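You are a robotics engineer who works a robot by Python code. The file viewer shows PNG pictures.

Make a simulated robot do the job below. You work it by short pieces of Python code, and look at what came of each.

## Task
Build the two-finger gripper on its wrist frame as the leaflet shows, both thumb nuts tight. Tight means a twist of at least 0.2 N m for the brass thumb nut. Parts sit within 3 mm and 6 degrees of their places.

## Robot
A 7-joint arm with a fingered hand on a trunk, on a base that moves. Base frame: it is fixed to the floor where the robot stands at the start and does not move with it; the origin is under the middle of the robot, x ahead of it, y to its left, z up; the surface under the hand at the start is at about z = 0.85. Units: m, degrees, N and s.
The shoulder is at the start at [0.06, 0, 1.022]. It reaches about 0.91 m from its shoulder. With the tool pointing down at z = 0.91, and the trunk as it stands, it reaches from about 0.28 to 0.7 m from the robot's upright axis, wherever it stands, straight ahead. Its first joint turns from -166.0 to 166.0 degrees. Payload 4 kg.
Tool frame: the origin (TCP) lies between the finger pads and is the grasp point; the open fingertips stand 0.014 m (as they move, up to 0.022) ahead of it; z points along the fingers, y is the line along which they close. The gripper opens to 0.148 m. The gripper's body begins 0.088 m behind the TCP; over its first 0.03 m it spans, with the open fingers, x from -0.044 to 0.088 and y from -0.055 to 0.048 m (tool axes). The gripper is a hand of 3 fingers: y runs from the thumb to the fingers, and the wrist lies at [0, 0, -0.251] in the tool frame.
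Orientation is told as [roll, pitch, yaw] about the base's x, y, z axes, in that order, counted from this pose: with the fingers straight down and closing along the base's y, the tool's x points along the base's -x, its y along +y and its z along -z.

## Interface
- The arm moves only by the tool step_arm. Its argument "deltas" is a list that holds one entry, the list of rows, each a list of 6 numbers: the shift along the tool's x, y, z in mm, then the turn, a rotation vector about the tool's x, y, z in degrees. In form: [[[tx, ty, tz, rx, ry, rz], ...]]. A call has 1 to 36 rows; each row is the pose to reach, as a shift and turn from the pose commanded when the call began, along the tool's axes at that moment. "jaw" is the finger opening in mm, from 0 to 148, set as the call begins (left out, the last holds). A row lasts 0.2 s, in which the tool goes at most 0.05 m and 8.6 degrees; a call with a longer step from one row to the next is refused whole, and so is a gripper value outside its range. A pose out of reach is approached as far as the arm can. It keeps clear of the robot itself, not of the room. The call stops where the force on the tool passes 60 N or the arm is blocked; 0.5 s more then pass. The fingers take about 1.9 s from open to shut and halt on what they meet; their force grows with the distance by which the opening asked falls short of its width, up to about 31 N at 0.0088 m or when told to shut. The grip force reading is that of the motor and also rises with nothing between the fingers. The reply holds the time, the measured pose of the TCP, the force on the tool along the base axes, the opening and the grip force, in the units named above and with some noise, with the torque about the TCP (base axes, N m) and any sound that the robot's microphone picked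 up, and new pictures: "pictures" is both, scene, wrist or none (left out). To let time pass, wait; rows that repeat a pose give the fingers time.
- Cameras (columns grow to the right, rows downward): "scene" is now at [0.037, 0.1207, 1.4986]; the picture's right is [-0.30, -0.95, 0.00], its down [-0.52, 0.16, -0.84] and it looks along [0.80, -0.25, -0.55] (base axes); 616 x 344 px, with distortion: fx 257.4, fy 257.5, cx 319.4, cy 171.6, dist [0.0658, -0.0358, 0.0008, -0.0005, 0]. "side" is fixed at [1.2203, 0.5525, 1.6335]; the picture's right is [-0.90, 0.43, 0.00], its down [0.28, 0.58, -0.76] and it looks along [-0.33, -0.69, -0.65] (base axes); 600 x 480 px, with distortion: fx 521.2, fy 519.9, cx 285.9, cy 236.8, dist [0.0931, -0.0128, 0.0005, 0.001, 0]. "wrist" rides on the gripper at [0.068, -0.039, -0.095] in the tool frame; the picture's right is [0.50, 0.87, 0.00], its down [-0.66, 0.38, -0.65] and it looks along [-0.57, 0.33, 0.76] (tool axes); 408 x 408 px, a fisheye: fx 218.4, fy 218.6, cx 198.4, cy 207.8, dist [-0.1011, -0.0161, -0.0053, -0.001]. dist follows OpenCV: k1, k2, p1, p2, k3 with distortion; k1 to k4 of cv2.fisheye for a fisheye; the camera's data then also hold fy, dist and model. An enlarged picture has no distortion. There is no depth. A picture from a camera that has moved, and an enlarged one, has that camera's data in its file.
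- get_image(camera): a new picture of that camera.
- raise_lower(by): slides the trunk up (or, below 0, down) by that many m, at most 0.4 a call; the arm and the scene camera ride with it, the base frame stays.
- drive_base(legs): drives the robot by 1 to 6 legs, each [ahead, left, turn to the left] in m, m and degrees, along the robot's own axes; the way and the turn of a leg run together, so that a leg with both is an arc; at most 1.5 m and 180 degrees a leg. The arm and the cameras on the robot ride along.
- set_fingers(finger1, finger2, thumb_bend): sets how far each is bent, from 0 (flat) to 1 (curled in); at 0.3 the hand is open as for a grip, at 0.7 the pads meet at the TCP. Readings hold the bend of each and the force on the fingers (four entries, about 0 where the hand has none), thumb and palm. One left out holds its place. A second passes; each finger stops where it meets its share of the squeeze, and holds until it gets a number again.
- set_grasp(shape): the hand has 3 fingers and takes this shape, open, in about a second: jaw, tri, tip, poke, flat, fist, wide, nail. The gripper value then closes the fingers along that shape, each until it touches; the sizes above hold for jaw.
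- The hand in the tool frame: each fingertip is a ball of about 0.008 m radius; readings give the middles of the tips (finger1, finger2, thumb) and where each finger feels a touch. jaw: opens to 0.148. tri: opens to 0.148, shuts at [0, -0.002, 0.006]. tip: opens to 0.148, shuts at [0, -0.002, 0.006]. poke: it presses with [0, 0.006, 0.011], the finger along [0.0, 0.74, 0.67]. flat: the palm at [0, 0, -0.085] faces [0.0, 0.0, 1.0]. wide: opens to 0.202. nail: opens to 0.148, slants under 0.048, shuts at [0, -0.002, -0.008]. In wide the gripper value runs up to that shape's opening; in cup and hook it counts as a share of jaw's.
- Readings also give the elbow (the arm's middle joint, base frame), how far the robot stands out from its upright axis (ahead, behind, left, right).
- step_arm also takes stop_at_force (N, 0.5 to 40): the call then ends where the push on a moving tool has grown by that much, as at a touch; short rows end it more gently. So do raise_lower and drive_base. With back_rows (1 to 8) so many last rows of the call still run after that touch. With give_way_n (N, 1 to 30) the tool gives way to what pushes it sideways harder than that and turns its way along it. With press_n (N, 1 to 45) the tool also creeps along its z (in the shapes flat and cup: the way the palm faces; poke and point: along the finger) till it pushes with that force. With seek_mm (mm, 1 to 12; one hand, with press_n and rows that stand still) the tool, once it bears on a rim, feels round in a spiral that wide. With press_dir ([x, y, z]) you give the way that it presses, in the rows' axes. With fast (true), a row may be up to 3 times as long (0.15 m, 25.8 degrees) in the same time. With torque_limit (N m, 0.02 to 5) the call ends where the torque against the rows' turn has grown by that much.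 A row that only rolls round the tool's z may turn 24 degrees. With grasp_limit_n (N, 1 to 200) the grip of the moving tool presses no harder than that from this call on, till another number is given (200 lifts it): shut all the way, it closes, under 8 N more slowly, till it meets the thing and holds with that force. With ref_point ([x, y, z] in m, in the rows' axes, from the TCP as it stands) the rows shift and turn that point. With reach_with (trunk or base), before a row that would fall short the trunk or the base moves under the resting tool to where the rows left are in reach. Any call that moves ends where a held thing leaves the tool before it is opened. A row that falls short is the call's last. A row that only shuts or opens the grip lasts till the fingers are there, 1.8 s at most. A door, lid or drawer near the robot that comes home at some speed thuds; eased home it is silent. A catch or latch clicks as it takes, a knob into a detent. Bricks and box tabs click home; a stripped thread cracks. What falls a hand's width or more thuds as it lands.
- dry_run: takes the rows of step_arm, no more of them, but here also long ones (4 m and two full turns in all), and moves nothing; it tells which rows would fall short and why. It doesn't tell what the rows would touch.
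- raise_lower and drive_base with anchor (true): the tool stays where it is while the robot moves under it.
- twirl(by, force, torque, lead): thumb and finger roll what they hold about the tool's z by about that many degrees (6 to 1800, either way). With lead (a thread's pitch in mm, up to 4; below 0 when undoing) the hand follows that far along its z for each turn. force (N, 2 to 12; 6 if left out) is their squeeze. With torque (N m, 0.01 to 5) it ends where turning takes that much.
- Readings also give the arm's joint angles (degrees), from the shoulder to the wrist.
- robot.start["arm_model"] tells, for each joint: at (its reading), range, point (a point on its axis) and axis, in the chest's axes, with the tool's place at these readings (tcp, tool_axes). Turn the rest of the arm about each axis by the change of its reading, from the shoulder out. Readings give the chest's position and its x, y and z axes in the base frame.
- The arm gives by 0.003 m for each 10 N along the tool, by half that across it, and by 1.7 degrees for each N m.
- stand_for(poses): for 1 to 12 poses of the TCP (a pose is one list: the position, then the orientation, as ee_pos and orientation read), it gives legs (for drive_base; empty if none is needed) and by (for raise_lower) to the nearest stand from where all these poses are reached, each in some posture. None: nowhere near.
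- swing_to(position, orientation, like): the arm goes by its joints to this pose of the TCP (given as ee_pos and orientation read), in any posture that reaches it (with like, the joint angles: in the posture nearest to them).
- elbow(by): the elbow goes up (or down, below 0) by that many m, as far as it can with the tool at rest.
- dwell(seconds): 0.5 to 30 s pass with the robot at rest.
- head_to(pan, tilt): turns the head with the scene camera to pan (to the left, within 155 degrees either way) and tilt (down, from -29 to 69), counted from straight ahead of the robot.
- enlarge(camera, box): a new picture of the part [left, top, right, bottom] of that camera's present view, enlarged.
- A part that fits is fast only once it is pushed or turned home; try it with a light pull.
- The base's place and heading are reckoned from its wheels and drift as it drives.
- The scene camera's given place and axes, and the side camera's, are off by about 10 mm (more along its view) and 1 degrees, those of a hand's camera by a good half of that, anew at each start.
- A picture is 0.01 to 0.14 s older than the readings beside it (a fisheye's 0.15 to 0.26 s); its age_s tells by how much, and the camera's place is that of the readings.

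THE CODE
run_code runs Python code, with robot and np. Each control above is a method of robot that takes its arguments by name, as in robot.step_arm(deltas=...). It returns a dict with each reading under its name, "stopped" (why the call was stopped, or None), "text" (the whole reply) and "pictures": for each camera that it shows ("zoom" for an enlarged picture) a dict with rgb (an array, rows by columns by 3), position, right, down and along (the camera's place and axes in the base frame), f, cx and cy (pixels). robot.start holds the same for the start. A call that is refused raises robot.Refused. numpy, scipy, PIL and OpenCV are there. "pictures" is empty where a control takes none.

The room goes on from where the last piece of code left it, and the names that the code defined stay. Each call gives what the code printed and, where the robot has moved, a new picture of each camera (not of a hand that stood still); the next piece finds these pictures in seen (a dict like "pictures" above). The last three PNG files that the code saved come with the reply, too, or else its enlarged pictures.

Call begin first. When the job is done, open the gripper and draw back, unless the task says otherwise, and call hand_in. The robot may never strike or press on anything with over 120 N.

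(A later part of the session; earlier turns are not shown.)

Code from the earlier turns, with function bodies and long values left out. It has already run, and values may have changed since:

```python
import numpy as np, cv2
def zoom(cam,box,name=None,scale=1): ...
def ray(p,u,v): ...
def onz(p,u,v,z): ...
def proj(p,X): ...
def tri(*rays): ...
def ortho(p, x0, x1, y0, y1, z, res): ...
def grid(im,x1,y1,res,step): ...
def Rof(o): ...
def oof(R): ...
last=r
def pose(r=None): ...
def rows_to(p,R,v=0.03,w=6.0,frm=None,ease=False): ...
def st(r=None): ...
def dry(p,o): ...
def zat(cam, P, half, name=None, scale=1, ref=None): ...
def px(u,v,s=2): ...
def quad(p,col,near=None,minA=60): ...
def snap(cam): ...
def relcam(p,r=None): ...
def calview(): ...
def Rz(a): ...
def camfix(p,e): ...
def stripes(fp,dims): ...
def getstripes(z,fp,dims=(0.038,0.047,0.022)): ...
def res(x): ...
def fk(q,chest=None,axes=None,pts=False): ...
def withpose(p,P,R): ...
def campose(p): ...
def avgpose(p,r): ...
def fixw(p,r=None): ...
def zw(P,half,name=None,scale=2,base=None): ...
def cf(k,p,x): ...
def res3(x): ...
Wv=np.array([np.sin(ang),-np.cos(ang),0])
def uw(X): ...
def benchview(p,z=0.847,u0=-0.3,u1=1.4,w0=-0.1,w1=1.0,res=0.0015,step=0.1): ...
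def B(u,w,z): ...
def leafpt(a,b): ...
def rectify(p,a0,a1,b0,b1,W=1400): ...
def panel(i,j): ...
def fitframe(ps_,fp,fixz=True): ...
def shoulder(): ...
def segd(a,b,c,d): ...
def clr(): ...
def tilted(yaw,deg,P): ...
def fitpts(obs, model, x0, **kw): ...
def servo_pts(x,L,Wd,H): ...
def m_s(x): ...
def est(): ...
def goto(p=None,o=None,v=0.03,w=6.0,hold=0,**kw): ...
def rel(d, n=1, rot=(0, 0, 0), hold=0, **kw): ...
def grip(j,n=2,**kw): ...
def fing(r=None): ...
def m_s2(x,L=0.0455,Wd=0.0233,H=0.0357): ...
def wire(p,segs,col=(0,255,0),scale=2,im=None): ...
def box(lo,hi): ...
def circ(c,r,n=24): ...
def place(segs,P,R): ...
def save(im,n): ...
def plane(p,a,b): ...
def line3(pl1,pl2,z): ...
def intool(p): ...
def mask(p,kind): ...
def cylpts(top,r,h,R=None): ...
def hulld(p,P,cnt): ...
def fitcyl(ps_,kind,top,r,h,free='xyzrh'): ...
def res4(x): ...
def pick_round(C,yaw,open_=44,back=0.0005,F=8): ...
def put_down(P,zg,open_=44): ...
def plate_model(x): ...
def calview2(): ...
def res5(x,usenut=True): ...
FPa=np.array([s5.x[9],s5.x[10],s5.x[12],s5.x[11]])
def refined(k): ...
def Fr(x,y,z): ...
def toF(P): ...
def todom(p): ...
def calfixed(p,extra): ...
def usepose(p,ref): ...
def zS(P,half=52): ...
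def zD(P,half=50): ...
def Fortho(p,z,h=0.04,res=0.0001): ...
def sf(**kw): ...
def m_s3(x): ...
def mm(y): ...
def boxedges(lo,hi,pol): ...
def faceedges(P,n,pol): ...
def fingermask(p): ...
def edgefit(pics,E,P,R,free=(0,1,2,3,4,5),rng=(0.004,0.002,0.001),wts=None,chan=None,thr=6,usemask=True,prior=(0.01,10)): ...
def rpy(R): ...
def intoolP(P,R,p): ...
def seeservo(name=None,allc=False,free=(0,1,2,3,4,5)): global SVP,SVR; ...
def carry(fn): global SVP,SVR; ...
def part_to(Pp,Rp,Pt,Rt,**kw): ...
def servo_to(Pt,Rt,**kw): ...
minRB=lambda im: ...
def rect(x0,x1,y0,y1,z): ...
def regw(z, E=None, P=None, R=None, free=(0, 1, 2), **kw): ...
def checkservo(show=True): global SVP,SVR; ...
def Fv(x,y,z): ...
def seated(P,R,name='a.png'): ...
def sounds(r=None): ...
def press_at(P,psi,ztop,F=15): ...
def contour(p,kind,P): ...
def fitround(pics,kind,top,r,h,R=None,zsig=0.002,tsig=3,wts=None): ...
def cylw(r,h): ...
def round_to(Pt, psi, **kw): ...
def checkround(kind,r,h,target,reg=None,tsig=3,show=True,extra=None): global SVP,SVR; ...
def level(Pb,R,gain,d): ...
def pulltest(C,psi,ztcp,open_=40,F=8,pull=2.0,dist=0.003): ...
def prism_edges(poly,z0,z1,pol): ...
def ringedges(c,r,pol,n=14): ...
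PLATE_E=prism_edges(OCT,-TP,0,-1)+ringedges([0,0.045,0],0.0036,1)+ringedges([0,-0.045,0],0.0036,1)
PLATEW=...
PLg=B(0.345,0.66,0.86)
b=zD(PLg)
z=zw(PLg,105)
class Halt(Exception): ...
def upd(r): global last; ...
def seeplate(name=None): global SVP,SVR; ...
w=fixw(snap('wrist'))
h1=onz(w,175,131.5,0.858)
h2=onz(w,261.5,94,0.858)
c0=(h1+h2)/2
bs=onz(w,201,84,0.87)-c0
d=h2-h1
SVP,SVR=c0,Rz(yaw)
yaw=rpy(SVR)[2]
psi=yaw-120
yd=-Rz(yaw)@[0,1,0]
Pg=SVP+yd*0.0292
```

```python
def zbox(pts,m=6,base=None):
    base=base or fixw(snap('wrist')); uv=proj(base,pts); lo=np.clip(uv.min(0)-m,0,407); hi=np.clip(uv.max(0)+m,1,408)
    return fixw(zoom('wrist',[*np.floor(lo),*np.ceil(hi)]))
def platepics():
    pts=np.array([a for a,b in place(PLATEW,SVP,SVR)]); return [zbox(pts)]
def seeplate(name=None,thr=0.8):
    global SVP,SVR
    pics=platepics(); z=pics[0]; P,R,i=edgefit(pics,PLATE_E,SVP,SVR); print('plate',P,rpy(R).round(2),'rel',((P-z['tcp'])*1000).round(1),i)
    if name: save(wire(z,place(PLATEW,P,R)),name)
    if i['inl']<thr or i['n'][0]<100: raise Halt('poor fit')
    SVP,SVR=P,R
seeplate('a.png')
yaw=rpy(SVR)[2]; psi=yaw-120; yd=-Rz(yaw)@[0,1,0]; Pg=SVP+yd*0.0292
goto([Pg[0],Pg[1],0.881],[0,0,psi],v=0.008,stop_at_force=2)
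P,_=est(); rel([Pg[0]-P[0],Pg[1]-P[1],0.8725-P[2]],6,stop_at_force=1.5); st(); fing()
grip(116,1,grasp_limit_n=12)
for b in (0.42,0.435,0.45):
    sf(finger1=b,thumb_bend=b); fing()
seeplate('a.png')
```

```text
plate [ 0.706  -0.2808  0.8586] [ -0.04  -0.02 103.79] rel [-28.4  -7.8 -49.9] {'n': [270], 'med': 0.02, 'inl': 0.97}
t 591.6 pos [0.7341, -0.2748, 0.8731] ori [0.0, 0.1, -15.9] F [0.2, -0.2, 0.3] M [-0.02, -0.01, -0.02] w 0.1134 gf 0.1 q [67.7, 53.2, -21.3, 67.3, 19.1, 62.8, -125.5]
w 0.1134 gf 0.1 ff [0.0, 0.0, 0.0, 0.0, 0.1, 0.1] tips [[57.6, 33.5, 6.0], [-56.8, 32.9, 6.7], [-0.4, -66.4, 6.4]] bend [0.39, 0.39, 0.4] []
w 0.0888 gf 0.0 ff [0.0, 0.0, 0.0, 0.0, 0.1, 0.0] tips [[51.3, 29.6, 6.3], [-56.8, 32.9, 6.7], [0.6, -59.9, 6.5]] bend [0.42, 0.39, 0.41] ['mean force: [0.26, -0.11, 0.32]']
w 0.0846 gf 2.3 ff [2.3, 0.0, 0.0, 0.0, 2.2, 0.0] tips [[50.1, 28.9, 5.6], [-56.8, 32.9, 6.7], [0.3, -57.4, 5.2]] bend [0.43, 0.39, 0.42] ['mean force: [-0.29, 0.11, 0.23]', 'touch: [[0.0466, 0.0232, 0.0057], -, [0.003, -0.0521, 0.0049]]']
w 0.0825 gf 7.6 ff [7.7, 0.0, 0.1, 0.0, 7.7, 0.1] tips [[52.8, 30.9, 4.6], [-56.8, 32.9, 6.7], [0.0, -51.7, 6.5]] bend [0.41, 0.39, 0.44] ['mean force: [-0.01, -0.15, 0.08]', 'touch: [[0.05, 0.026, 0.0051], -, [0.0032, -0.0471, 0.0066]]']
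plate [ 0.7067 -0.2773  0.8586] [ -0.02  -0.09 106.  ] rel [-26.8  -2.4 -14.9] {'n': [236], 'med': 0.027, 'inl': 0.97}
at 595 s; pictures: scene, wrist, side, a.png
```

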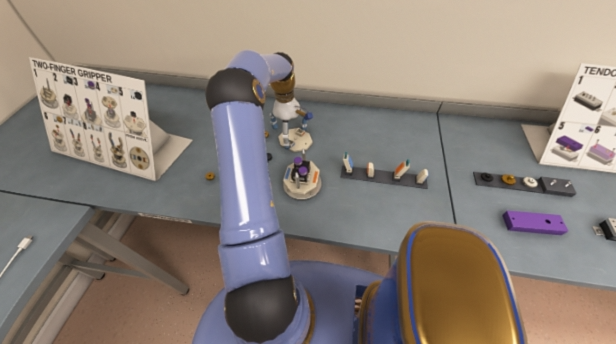

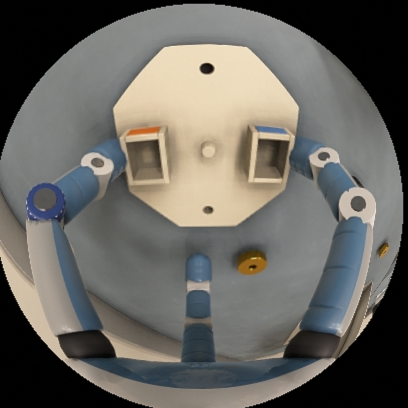

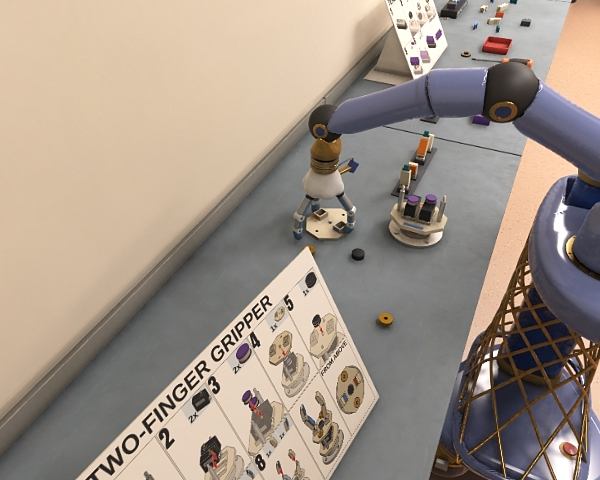

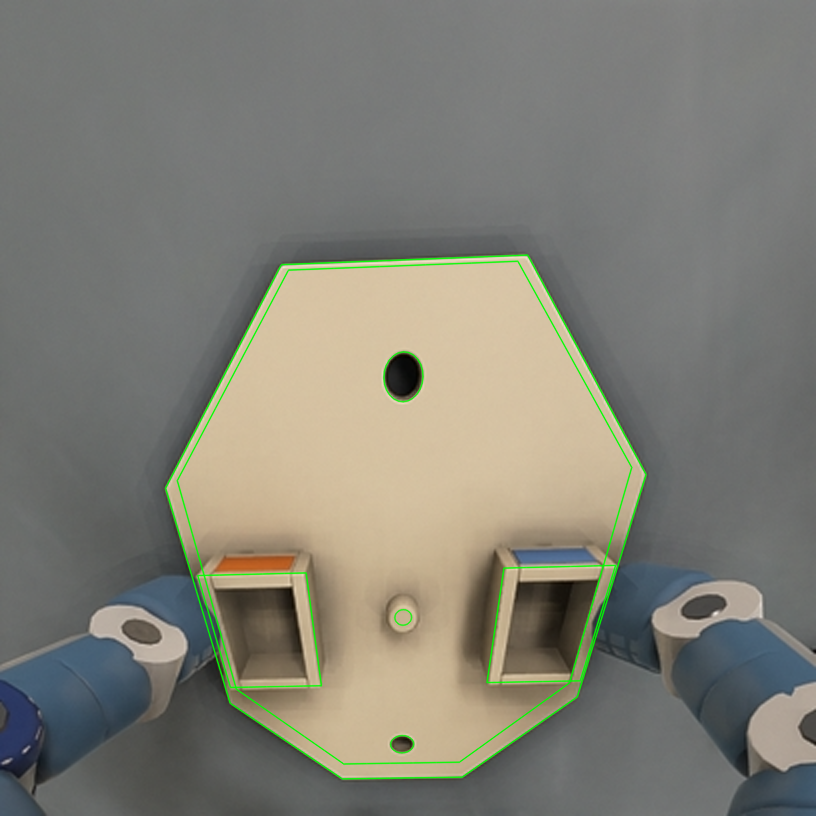

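```python
st(); fing()
print(SVP, SVR)
```

```text
t 594.9 pos [0.7341, -0.2748, 0.8731] ori [0.0, 0.1, -15.9] F [-0.2, -0.2, 0.3] M [0.01, -0.02, 0.03] w 0.0825 gf 7.6 q [67.7, 53.2, -21.3, 67.3, 19.1, 62.7, -125.5]
w 0.0825 gf 7.6 ff [7.7, 0.0, 0.1, 0.0, 7.7, 0.1] tips [[52.8, 30.9, 4.6], [-56.8, 32.9, 6.7], [0.0, -51.7, 6.5]] bend [0.41, 0.39, 0.44] ['mean force: [-0.01, -0.15, 0.08]', 'touch: [[0.05, 0.026, 0.0051], -, [0.0032, -0.0471, 0.0066]]']
[ 0.7067 -0.2773  0.8586] [[-0.2756 -0.9613  0.0001]
 [ 0.9613 -0.2756 -0.0017]
 [ 0.0016 -0.0004  1.    ]]
at 595 s; pictures: none, as the robot has not moved
```

```python
carry(lambda:rel([0,0,0.006],6)); upd(robot.dwell(seconds=1)); st(); fing()
seeplate('a.png')
upd(robot.dwell(seconds=3)); fing()
seeplate('b.png')
```

```text
t 597.4 pos [0.7339, -0.2746, 0.8784] ori [0.1, 0.1, -15.9] F [-0.6, -0.4, -0.8] M [-0.03, -0.01, 0.02] w 0.0825 gf 7.5 q [67.7, 52.8, -21.3, 67.1, 19.0, 63.4, -125.4]
w 0.0825 gf 7.5 ff [7.6, 0.0, 0.0, 0.0, 7.5, 0.1] tips [[52.8, 30.9, 4.6], [-56.8, 32.9, 6.7], [-0.3, -50.7, 5.2]] bend [0.41, 0.39, 0.44] ['mean force: [-0.03, -0.04, -0.7]', 'touch: [[0.0501, 0.0259, 0.0051], -, [0.0029, -0.0468, 0.0063]]']
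plate [ 0.7062 -0.2778  0.8636] [  0.51  -0.31 106.91] rel [-27.5  -2.3 -14.9] {'n': [238], 'med': 0.022, 'inl': 0.95}
w 0.0825 gf 7.3 ff [7.7, 0.0, 0.1, 0.0, 7.6, 0.0] tips [[52.8, 30.9, 4.6], [-56.8, 32.9, 6.7], [-0.3, -50.7, 5.2]] bend [0.41, 0.39, 0.44] ['mean force: [-0.05, 0.06, -0.85]', 'touch: [[0.0496, 0.0261, 0.0052], -, [0.0027, -0.0472, 0.006]]']
plate [ 0.7062 -0.2779  0.8636] [  0.51  -0.32 106.89] rel [-27.5  -2.3 -15. ] {'n': [237], 'med': 0.022, 'inl': 0.96}
at 600 s; pictures: scene, wrist, side, a.png, b.png
```

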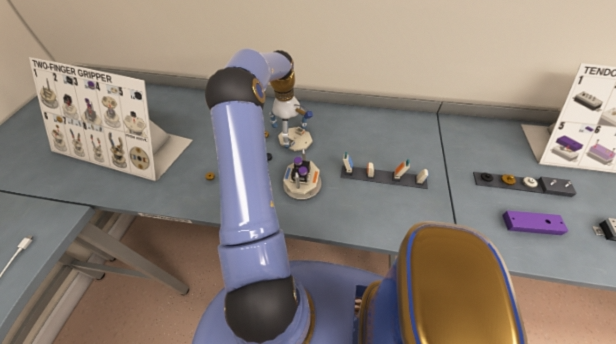

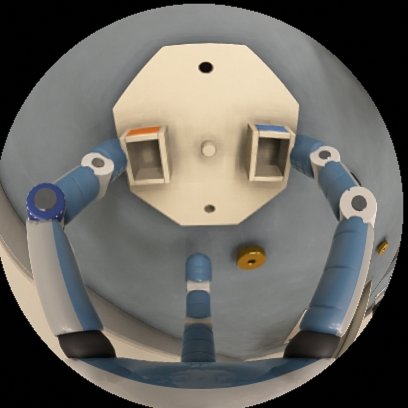

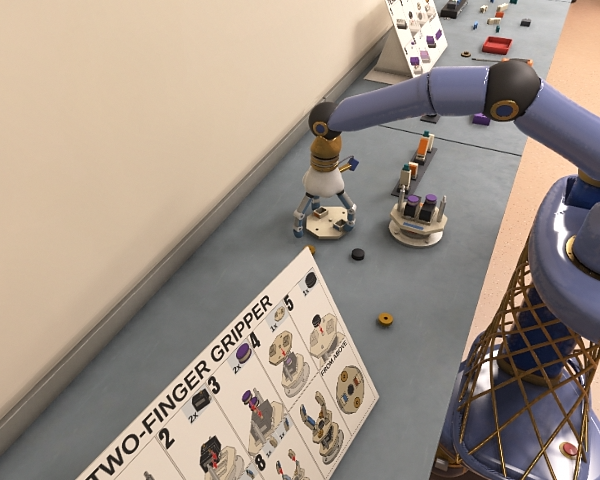

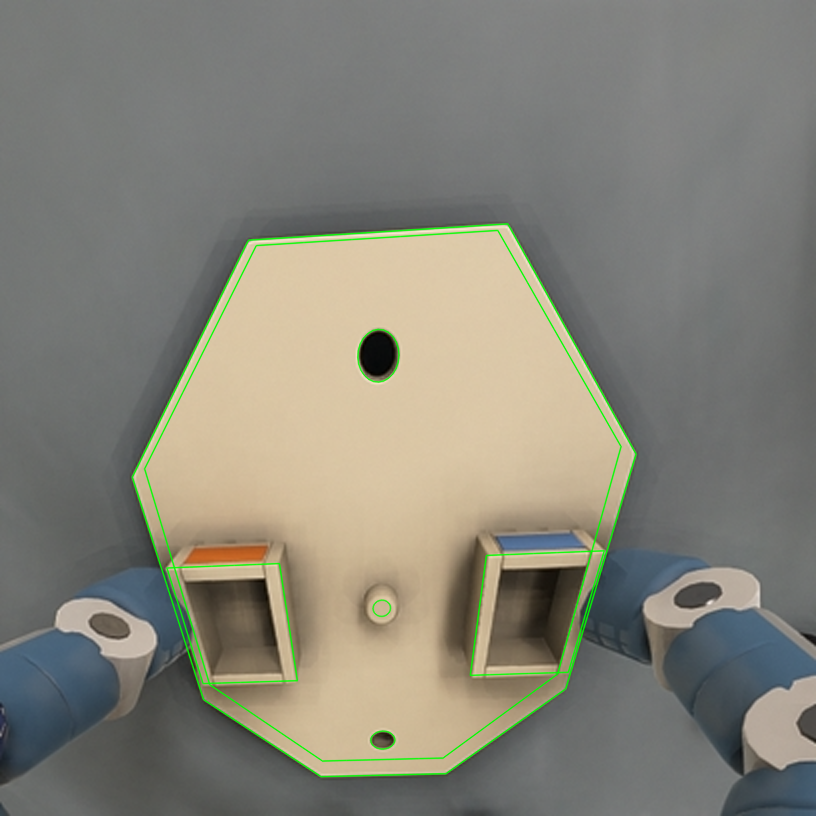

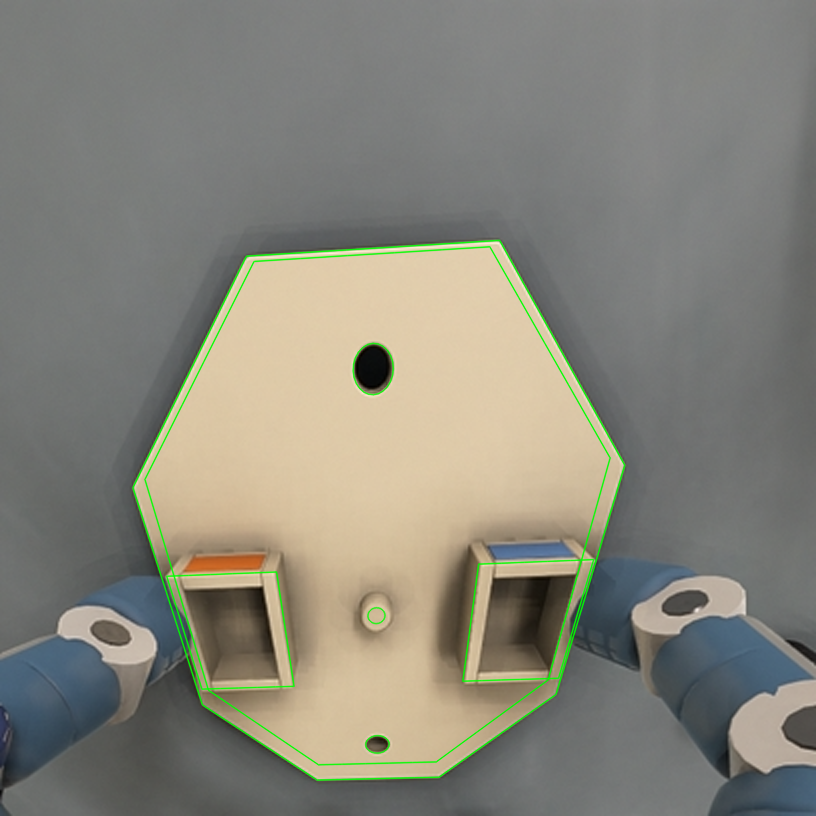

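```python
P=SVP+[0,0,0.003]
carry(lambda:part_to(SVP,SVR,P,Rz(72),v=0.01,w=3)); st(); fing(); seeplate()
carry(lambda:part_to(SVP,SVR,P,Rz(FPa[3]),v=0.01,w=3)); st(); fing(); seeplate('a.png')
```

```text
t 603.3 pos [0.7298, -0.2913, 0.8818] ori [0.4, -0.7, -51.1] F [-0.1, -0.1, -0.6] M [0.01, 0.0, 0.0] w 0.0825 gf 7.9 q [66.5, 54.6, -27.5, 65.0, 24.8, 65.0, -94.6]
w 0.0825 gf 7.9 ff [7.7, 0.1, 0.1, 0.0, 7.7, 0.0] tips [[52.8, 30.9, 4.6], [-56.8, 32.9, 6.7], [-0.3, -50.7, 5.2]] bend [0.41, 0.39, 0.44] ['touch: [[0.0502, 0.0264, 0.0048], -, [0.0033, -0.0466, 0.0063]]']
plate [ 0.7055 -0.2781  0.8663] [-0.26 -0.15 71.86] rel [-23.7  13.8 -15.3] {'n': [235], 'med': 0.026, 'inl': 0.97}
t 605.9 pos [0.7187, -0.3026, 0.8817] ori [0.1, -0.8, -85.1] F [0.0, 0.0, -0.8] M [0.02, -0.01, 0.01] w 0.0825 gf 7.9 q [63.9, 56.6, -35.5, 65.2, 31.4, 66.5, -65.1]
w 0.0825 gf 7.9 ff [7.5, 0.0, 0.0, 0.1, 7.5, 0.1] tips [[52.8, 30.9, 4.6], [-56.8, 32.9, 6.7], [-0.3, -50.7, 5.2]] bend [0.41, 0.39, 0.44] ['touch: [[0.0499, 0.0265, 0.0052], -, [0.0027, -0.0465, 0.0054]]']
plate [ 0.7063 -0.2785  0.8665] [-0.06  0.14 37.8 ] rel [-12.   24.7 -15.3] {'n': [237], 'med': 0.03, 'inl': 0.98}
at 606 s; pictures: scene, wrist, side, a.png
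```

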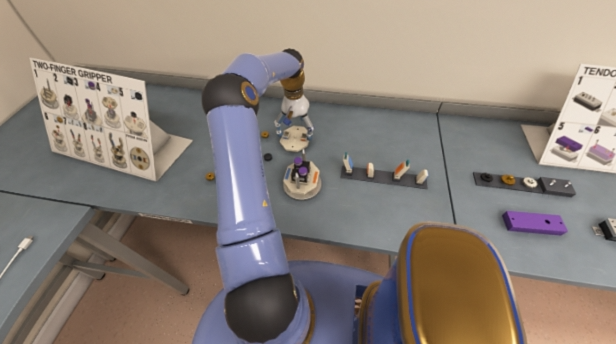

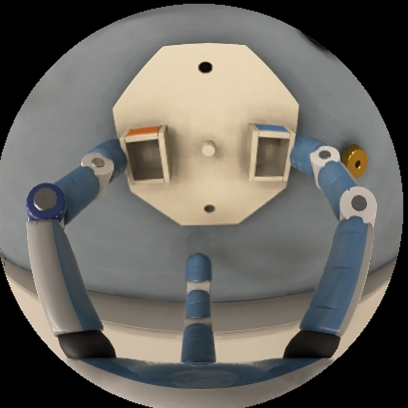

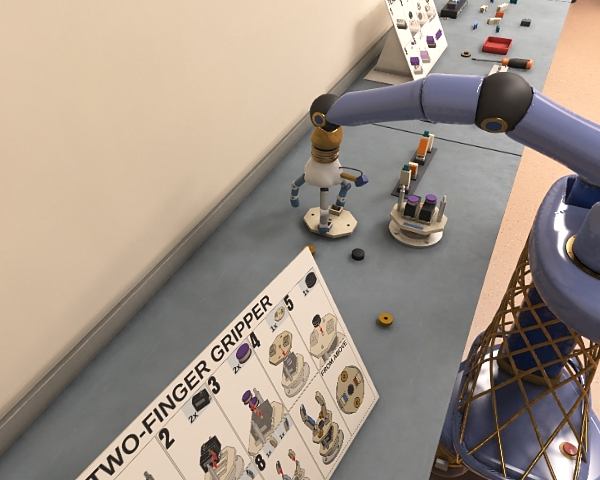

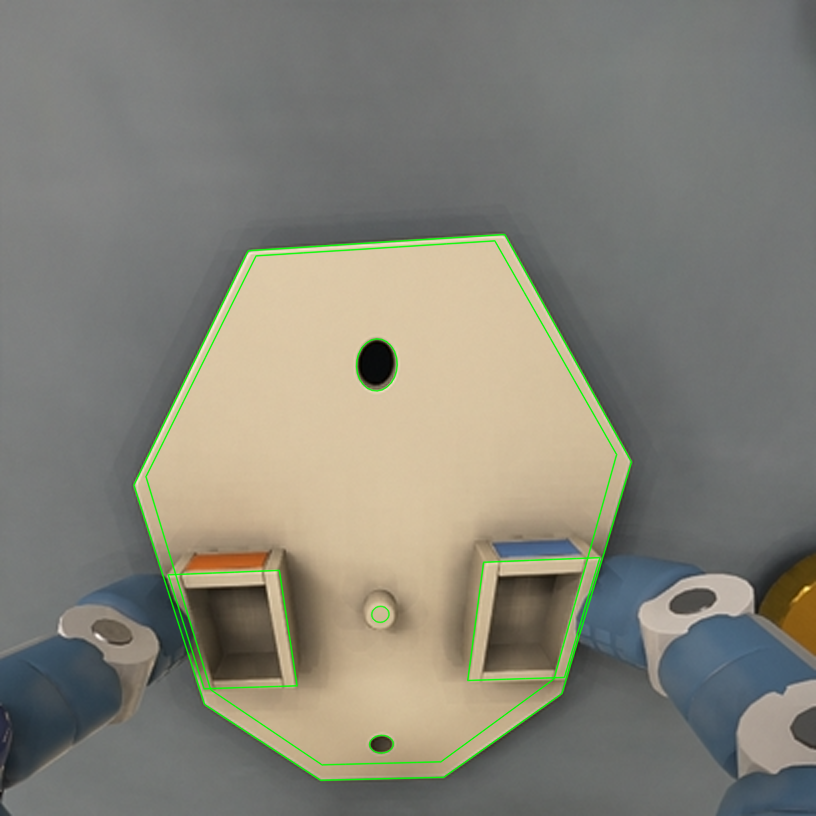

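```python
carry(lambda:part_to(SVP,SVR,np.array([SVP[0],SVP[1],0.995]),Rz(FPa[3]),v=0.012,w=3)); fing()
carry(lambda:part_to(SVP,SVR,Fr(0,0,0.092),Rz(FPa[3]),v=0.012,w=3)); st(); fing(); upd(robot.dwell(seconds=0.5)); seeplate('a.png')
print(toF(SVP)*1000)
a=zS(Fr(0,0,0.06),70); b=zD(Fr(0,0,0.06),70)
save(np.hstack([cv2.resize(wire(p,place(PLATEW,SVP,SVR),scale=2),(800,800)) for p in (a,b)]),'b.png')
```

```text
w 0.0825 gf 7.5 ff [7.6, 0.1, 0.0, 0.1, 7.6, 0.0] tips [[52.8, 30.9, 4.6], [-56.8, 32.9, 6.7], [-0.3, -50.7, 5.2]] bend [0.41, 0.39, 0.44] ['touch: [[0.0491, 0.0257, 0.0044], -, [0.0035, -0.0464, 0.0065]]']
t 612.1 pos [0.5524, -0.1931, 1.0048] ori [0.0, -0.8, -85.0] F [0.1, -0.3, -0.5] M [-0.03, -0.01, -0.02] w 0.0825 gf 7.4 q [46.6, 15.8, -47.0, 109.4, 12.9, 59.5, -65.6]
w 0.0825 gf 7.4 ff [7.6, 0.1, 0.0, 0.0, 7.6, 0.0] tips [[52.8, 30.9, 4.6], [-56.8, 32.9, 6.7], [-0.3, -50.7, 5.2]] bend [0.41, 0.39, 0.44] ['touch: [[0.0501, 0.026, 0.0053], -, [0.0036, -0.0476, 0.0056]]']
plate [ 0.5403 -0.1693  0.9904] [ 0.28  0.34 37.87] rel [-12.1  24.7 -15.3] {'n': [237], 'med': 0.036, 'inl': 0.98}
[ 0.2057  1.5272 91.2787]
at 613 s; pictures: scene, wrist, side, a.png, b.png
```

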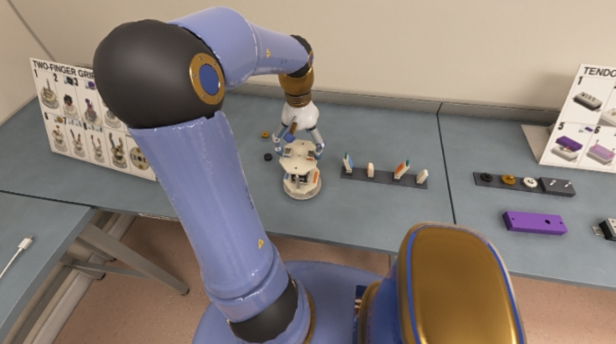

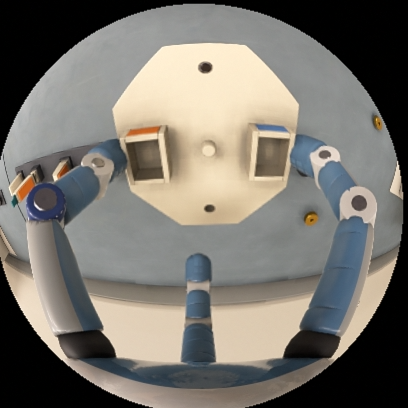

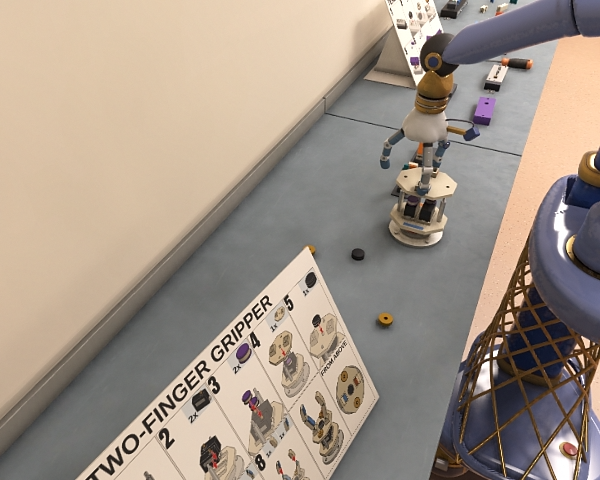

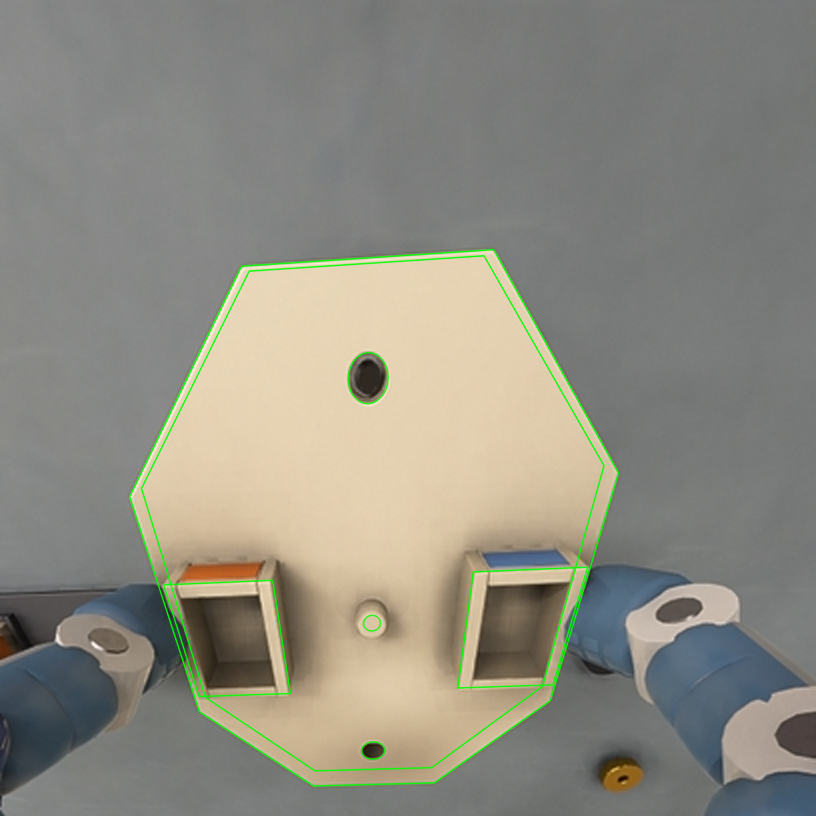

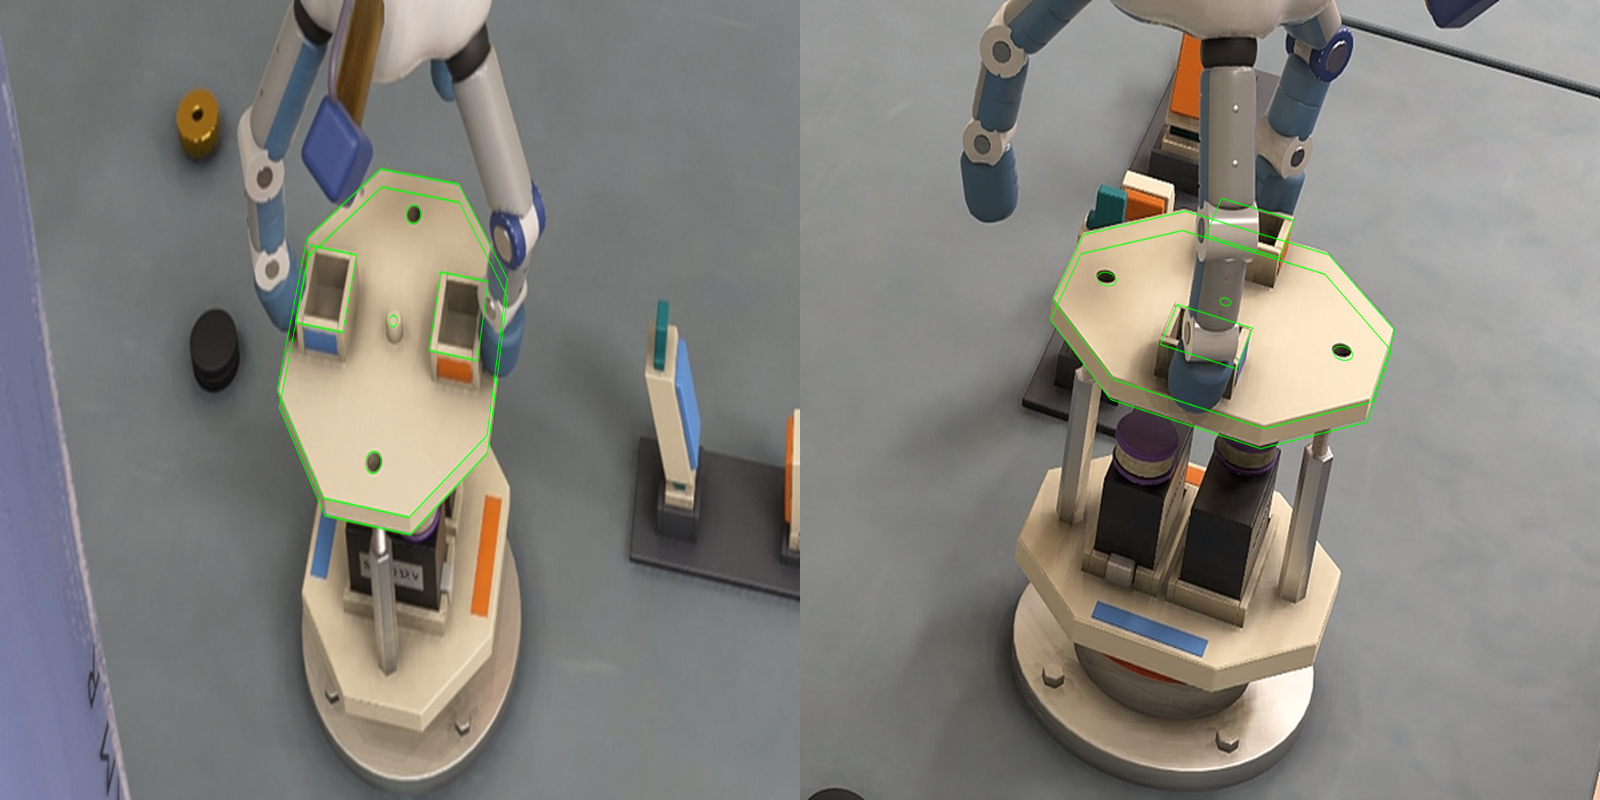

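```python
def holeview(name='a.png'):
    H=SVP+SVR@np.array([0,0.045,0])
    z=zw(H,18)
    im=wire(z,circ(H,0.0036)+circ(H-SVR[:,2]*0.0072,0.0036),scale=2)
    im=wire(z,circ(Fr(0,0.045,0.0678),0.0027),(255,0,255),2,im)
    raw=cv2.resize(np.clip(z['rgb'].astype(float)*1.6,0,255).astype(np.uint8),None,fx=2,fy=2,interpolation=cv2.INTER_CUBIC)
    save(np.hstack([im,raw]),name); return z
z=holeview()
a=zS(SVP,52); b=zD(SVP,50)
for pics in ([a],[b],[a,b]):
    P,R,i=edgefit(pics,PLATE_E,SVP,SVR,free=(0,1,5) if len(pics)==1 else (0,1,2,3,4,5)); print((toF(P)*1000).round(2),rpy(Rz(-FPa[3])@R).round(2),i)
print(toF(z['position'])*1000)
```

```text
[-0.23  1.62 91.28] [0.28 0.34 0.32] {'n': [204], 'med': 0.085, 'inl': 0.94}
[-0.47  0.91 91.28] [0.28 0.34 0.35] {'n': [217], 'med': 0.064, 'inl': 0.88}
[-0.34  1.29 91.2 ] [0.15 0.53 0.1 ] {'n': [204, 216], 'med': 0.136, 'inl': 0.75}
[ -1.6731  51.4672 198.0841]
at 613 s; pictures: a.png
```

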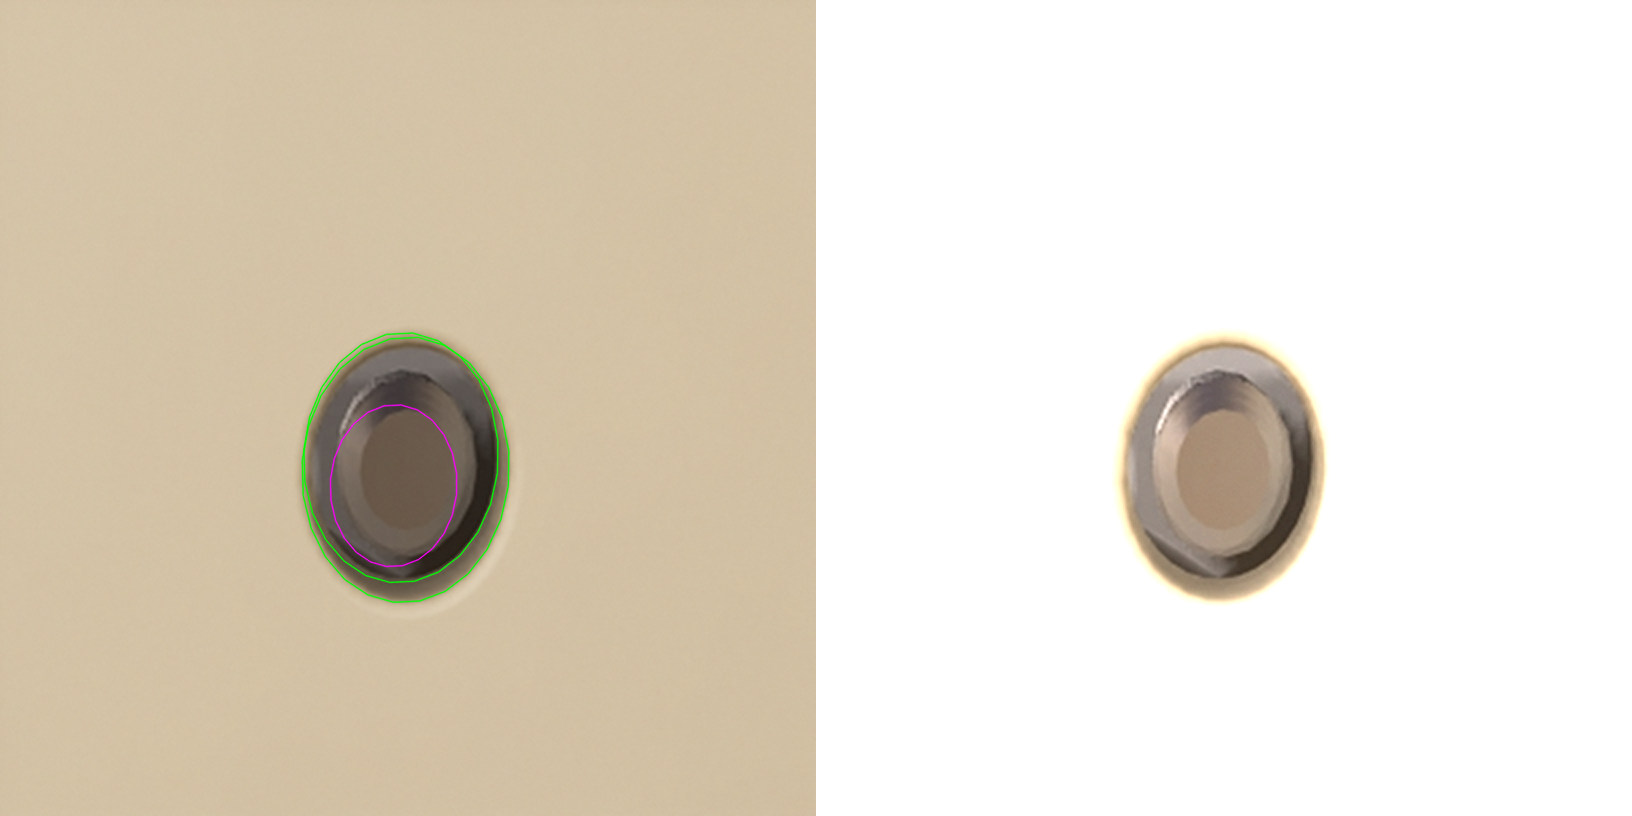

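```python
carry(lambda:rel(Fv(0.0004,-0.001,-0.0133),6)); upd(robot.dwell(seconds=0.5)); seeplate(); print(toF(SVP)*1000)
z=holeview()
a=zS(SVP,52); b=zD(SVP,50)
for pics in ([a],[b],[a,b]):
    P,R,i=edgefit(pics,PLATE_E,SVP,SVR,free=(0,1,5) if len(pics)==1 else (0,1,2,3,4,5)); print((toF(P)*1000).round(2),rpy(Rz(-FPa[3])@R).round(2),i)
```

```text
plate [ 0.5417 -0.1701  0.9769] [ 0.37  0.35 37.87] rel [-12.1  24.7 -15.4] {'n': [235], 'med': 0.034, 'inl': 0.98}
[ 0.8825 -0.0164 77.7737]
[ 0.1   0.77 77.77] [0.37 0.35 0.41] {'n': [193], 'med': 0.055, 'inl': 0.95}
[-0.48  0.1  77.77] [0.37 0.35 0.21] {'n': [223], 'med': 0.051, 'inl': 0.97}
[-0.07  0.55 77.9 ] [0.12 0.44 0.25] {'n': [192, 227], 'med': 0.166, 'inl': 0.71}
at 615 s; pictures: scene, wrist, side, a.png
```

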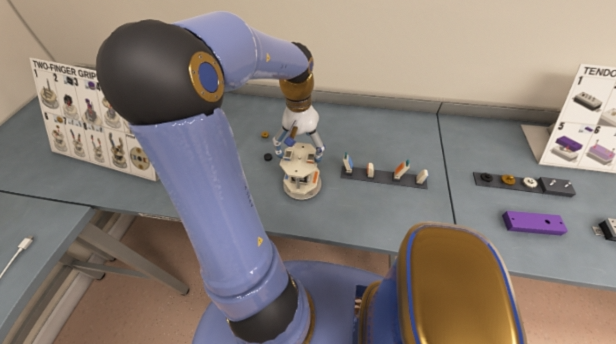

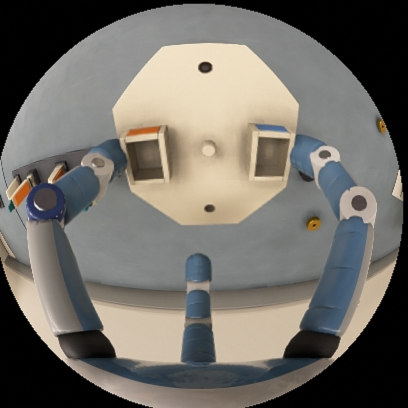

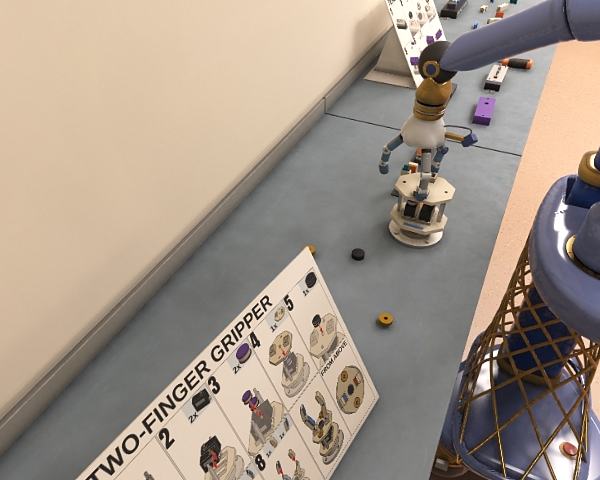

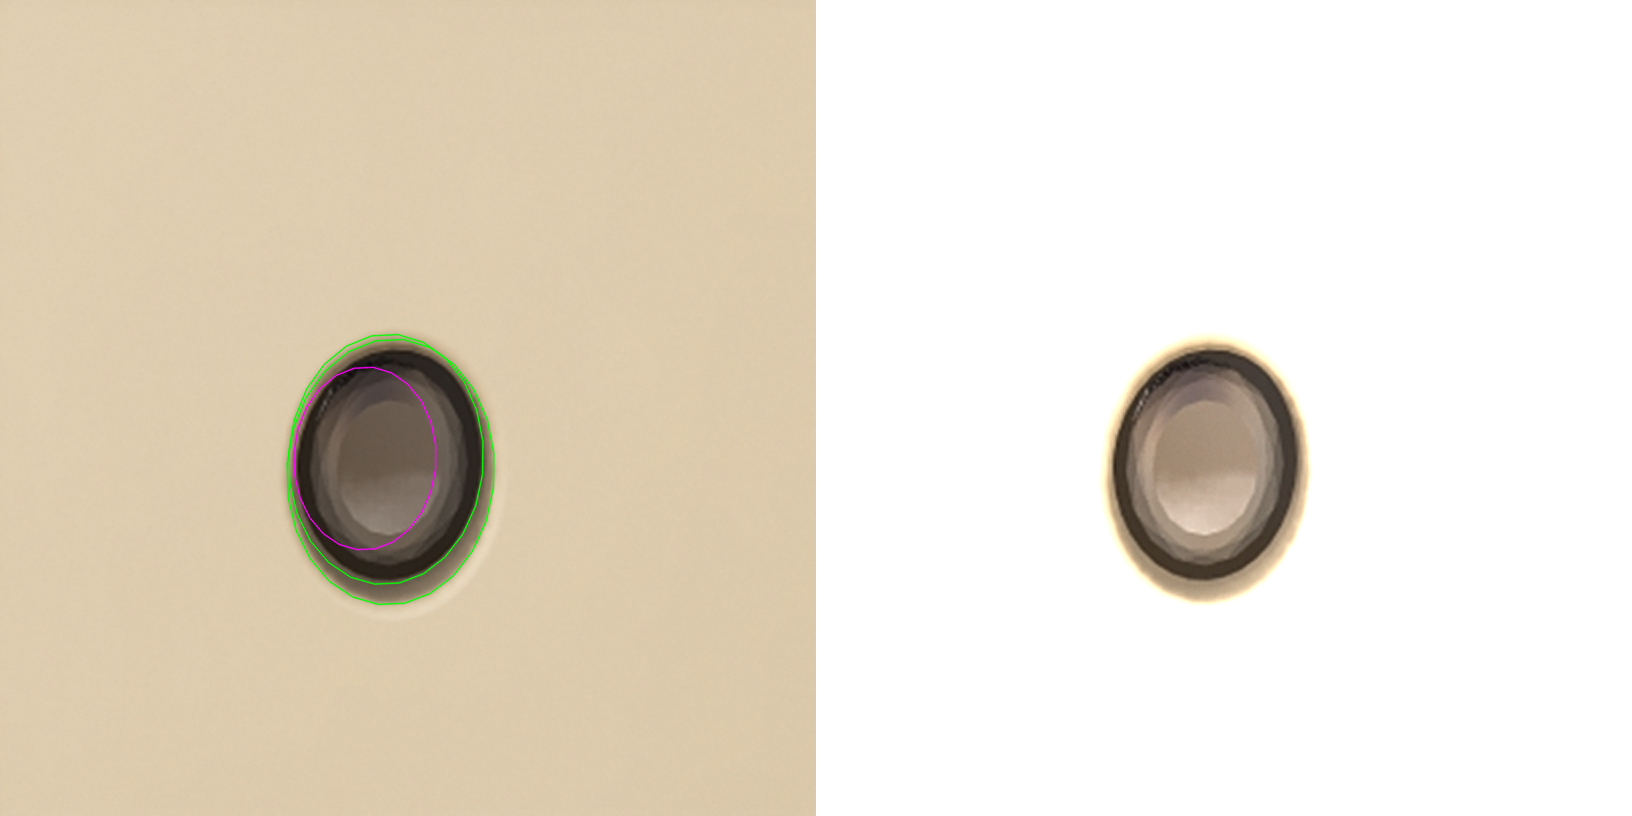

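```python
carry(lambda:rel(Fv(0,-0.0002,-0.007),10,stop_at_force=1.5)); st(); seeplate(); print(toF(SVP)*1000)
if not last.get('stopped') and abs(rpy(SVR)[:2]).max()<1.5:
    carry(lambda:rel(Fv(0,0,-0.006),8,stop_at_force=1.5)); st(); seeplate('a.png'); print(toF(SVP)*1000)
fing()
```

```text
t 616.9 pos [0.5533, -0.1963, 0.9847] ori [-0.2, -0.7, -85.1] F [-0.5, 0.3, -0.7] M [-0.04, 0.04, 0.02] w 0.0825 gf 8.2 q [47.9, 18.0, -46.0, 110.9, 14.9, 56.7, -67.2]
plate [ 0.5409 -0.1717  0.9699] [ 0.35  0.31 37.89] rel [-12.1  24.7 -15.3] {'n': [236], 'med': 0.034, 'inl': 1.0}
[-0.7825 -0.7354 70.7333]
t 618.7 pos [0.5544, -0.1961, 0.9797] ori [-0.2, -0.7, -85.1] F [-0.3, -0.5, 0.0] M [-0.06, -0.02, 0.01] w 0.0825 gf 8.0 q [48.2, 18.6, -45.7, 111.3, 15.5, 55.8, -67.6]
plate [ 0.5422 -0.171   0.965 ] [ 0.59  0.27 37.96] rel [-12.2  24.8 -15.4] {'n': [234], 'med': 0.04, 'inl': 0.99}
[ 0.6877 -0.9975 65.851 ]
w 0.0825 gf 8.0 ff [7.6, 0.0, 0.0, 0.0, 7.7, 0.0] tips [[52.8, 30.9, 4.6], [-56.8, 32.9, 6.7], [-0.3, -50.7, 5.2]] bend [0.41, 0.39, 0.44] ['touch: [[0.0503, 0.026, 0.0045], -, [0.0029, -0.0474, 0.0066]]']
at 619 s; pictures: scene, wrist, side, a.png
```

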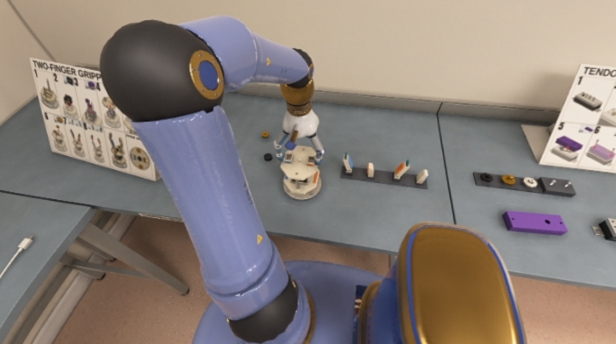

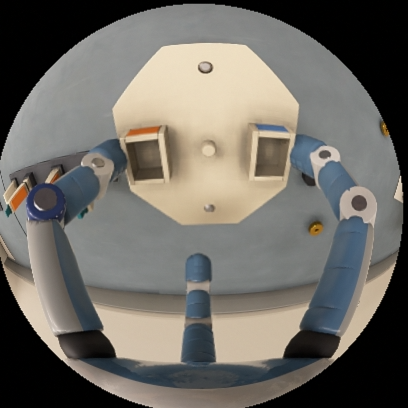

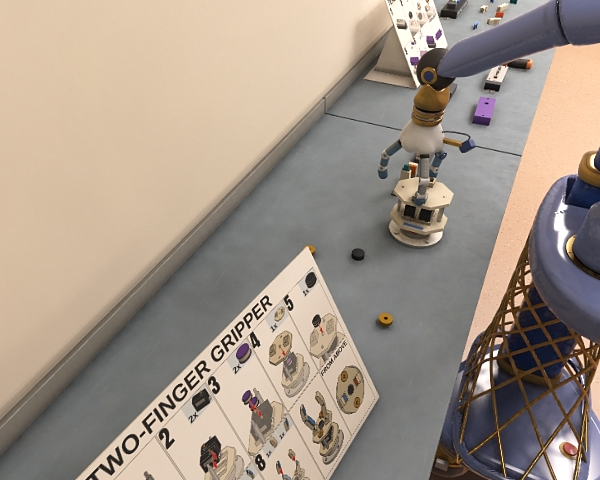

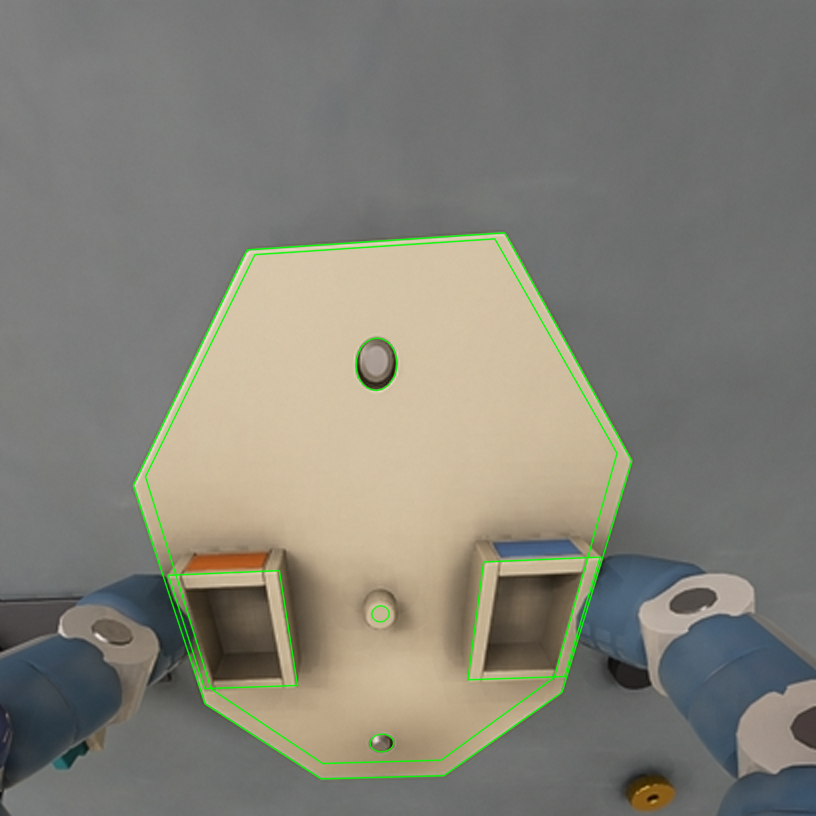

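```python
carry(lambda:rel(Fv(0,0.0006,-0.012),12,stop_at_force=3)); upd(robot.dwell(seconds=0.5)); st(); seeplate('a.png'); print(toF(SVP)*1000); fing()
a=zS(Fr(0,0,0.05),60); b=zD(Fr(0,0,0.05),60)
save(np.hstack([cv2.resize(p['rgb'],(800,800),interpolation=cv2.INTER_CUBIC) for p in (a,b)]),'b.png')
```

```text
STOPPED: stopped in row 6: the force on the tool changed by as much as was aske
t 620.9 pos [0.5538, -0.1954, 0.9763] ori [-0.2, -0.7, -85.1] F [-0.6, 0.9, 1.4] M [0.04, 0.02, 0.02] w 0.0825 gf 7.6 q [48.5, 18.9, -45.5, 111.6, 15.8, 55.4, -68.0]
plate [ 0.5413 -0.1709  0.9615] [-0.07  0.25 38.02] rel [-12.   24.8 -15. ] {'n': [231], 'med': 0.032, 'inl': 0.95}
[ 0.0257 -0.3804 62.344 ]
w 0.0825 gf 7.6 ff [7.5, 0.1, 0.0, 0.0, 7.4, 0.0] tips [[53.0, 30.9, 4.5], [-56.8, 32.9, 6.7], [-0.3, -50.7, 5.2]] bend [0.41, 0.39, 0.44] ['mean force: [-0.38, 0.18, 1.43]', 'touch: [[0.0508, 0.0255, 0.0052], -, [0.0039, -0.0469, 0.0062]]']
at 621 s; pictures: scene, wrist, side, a.png, b.png
```

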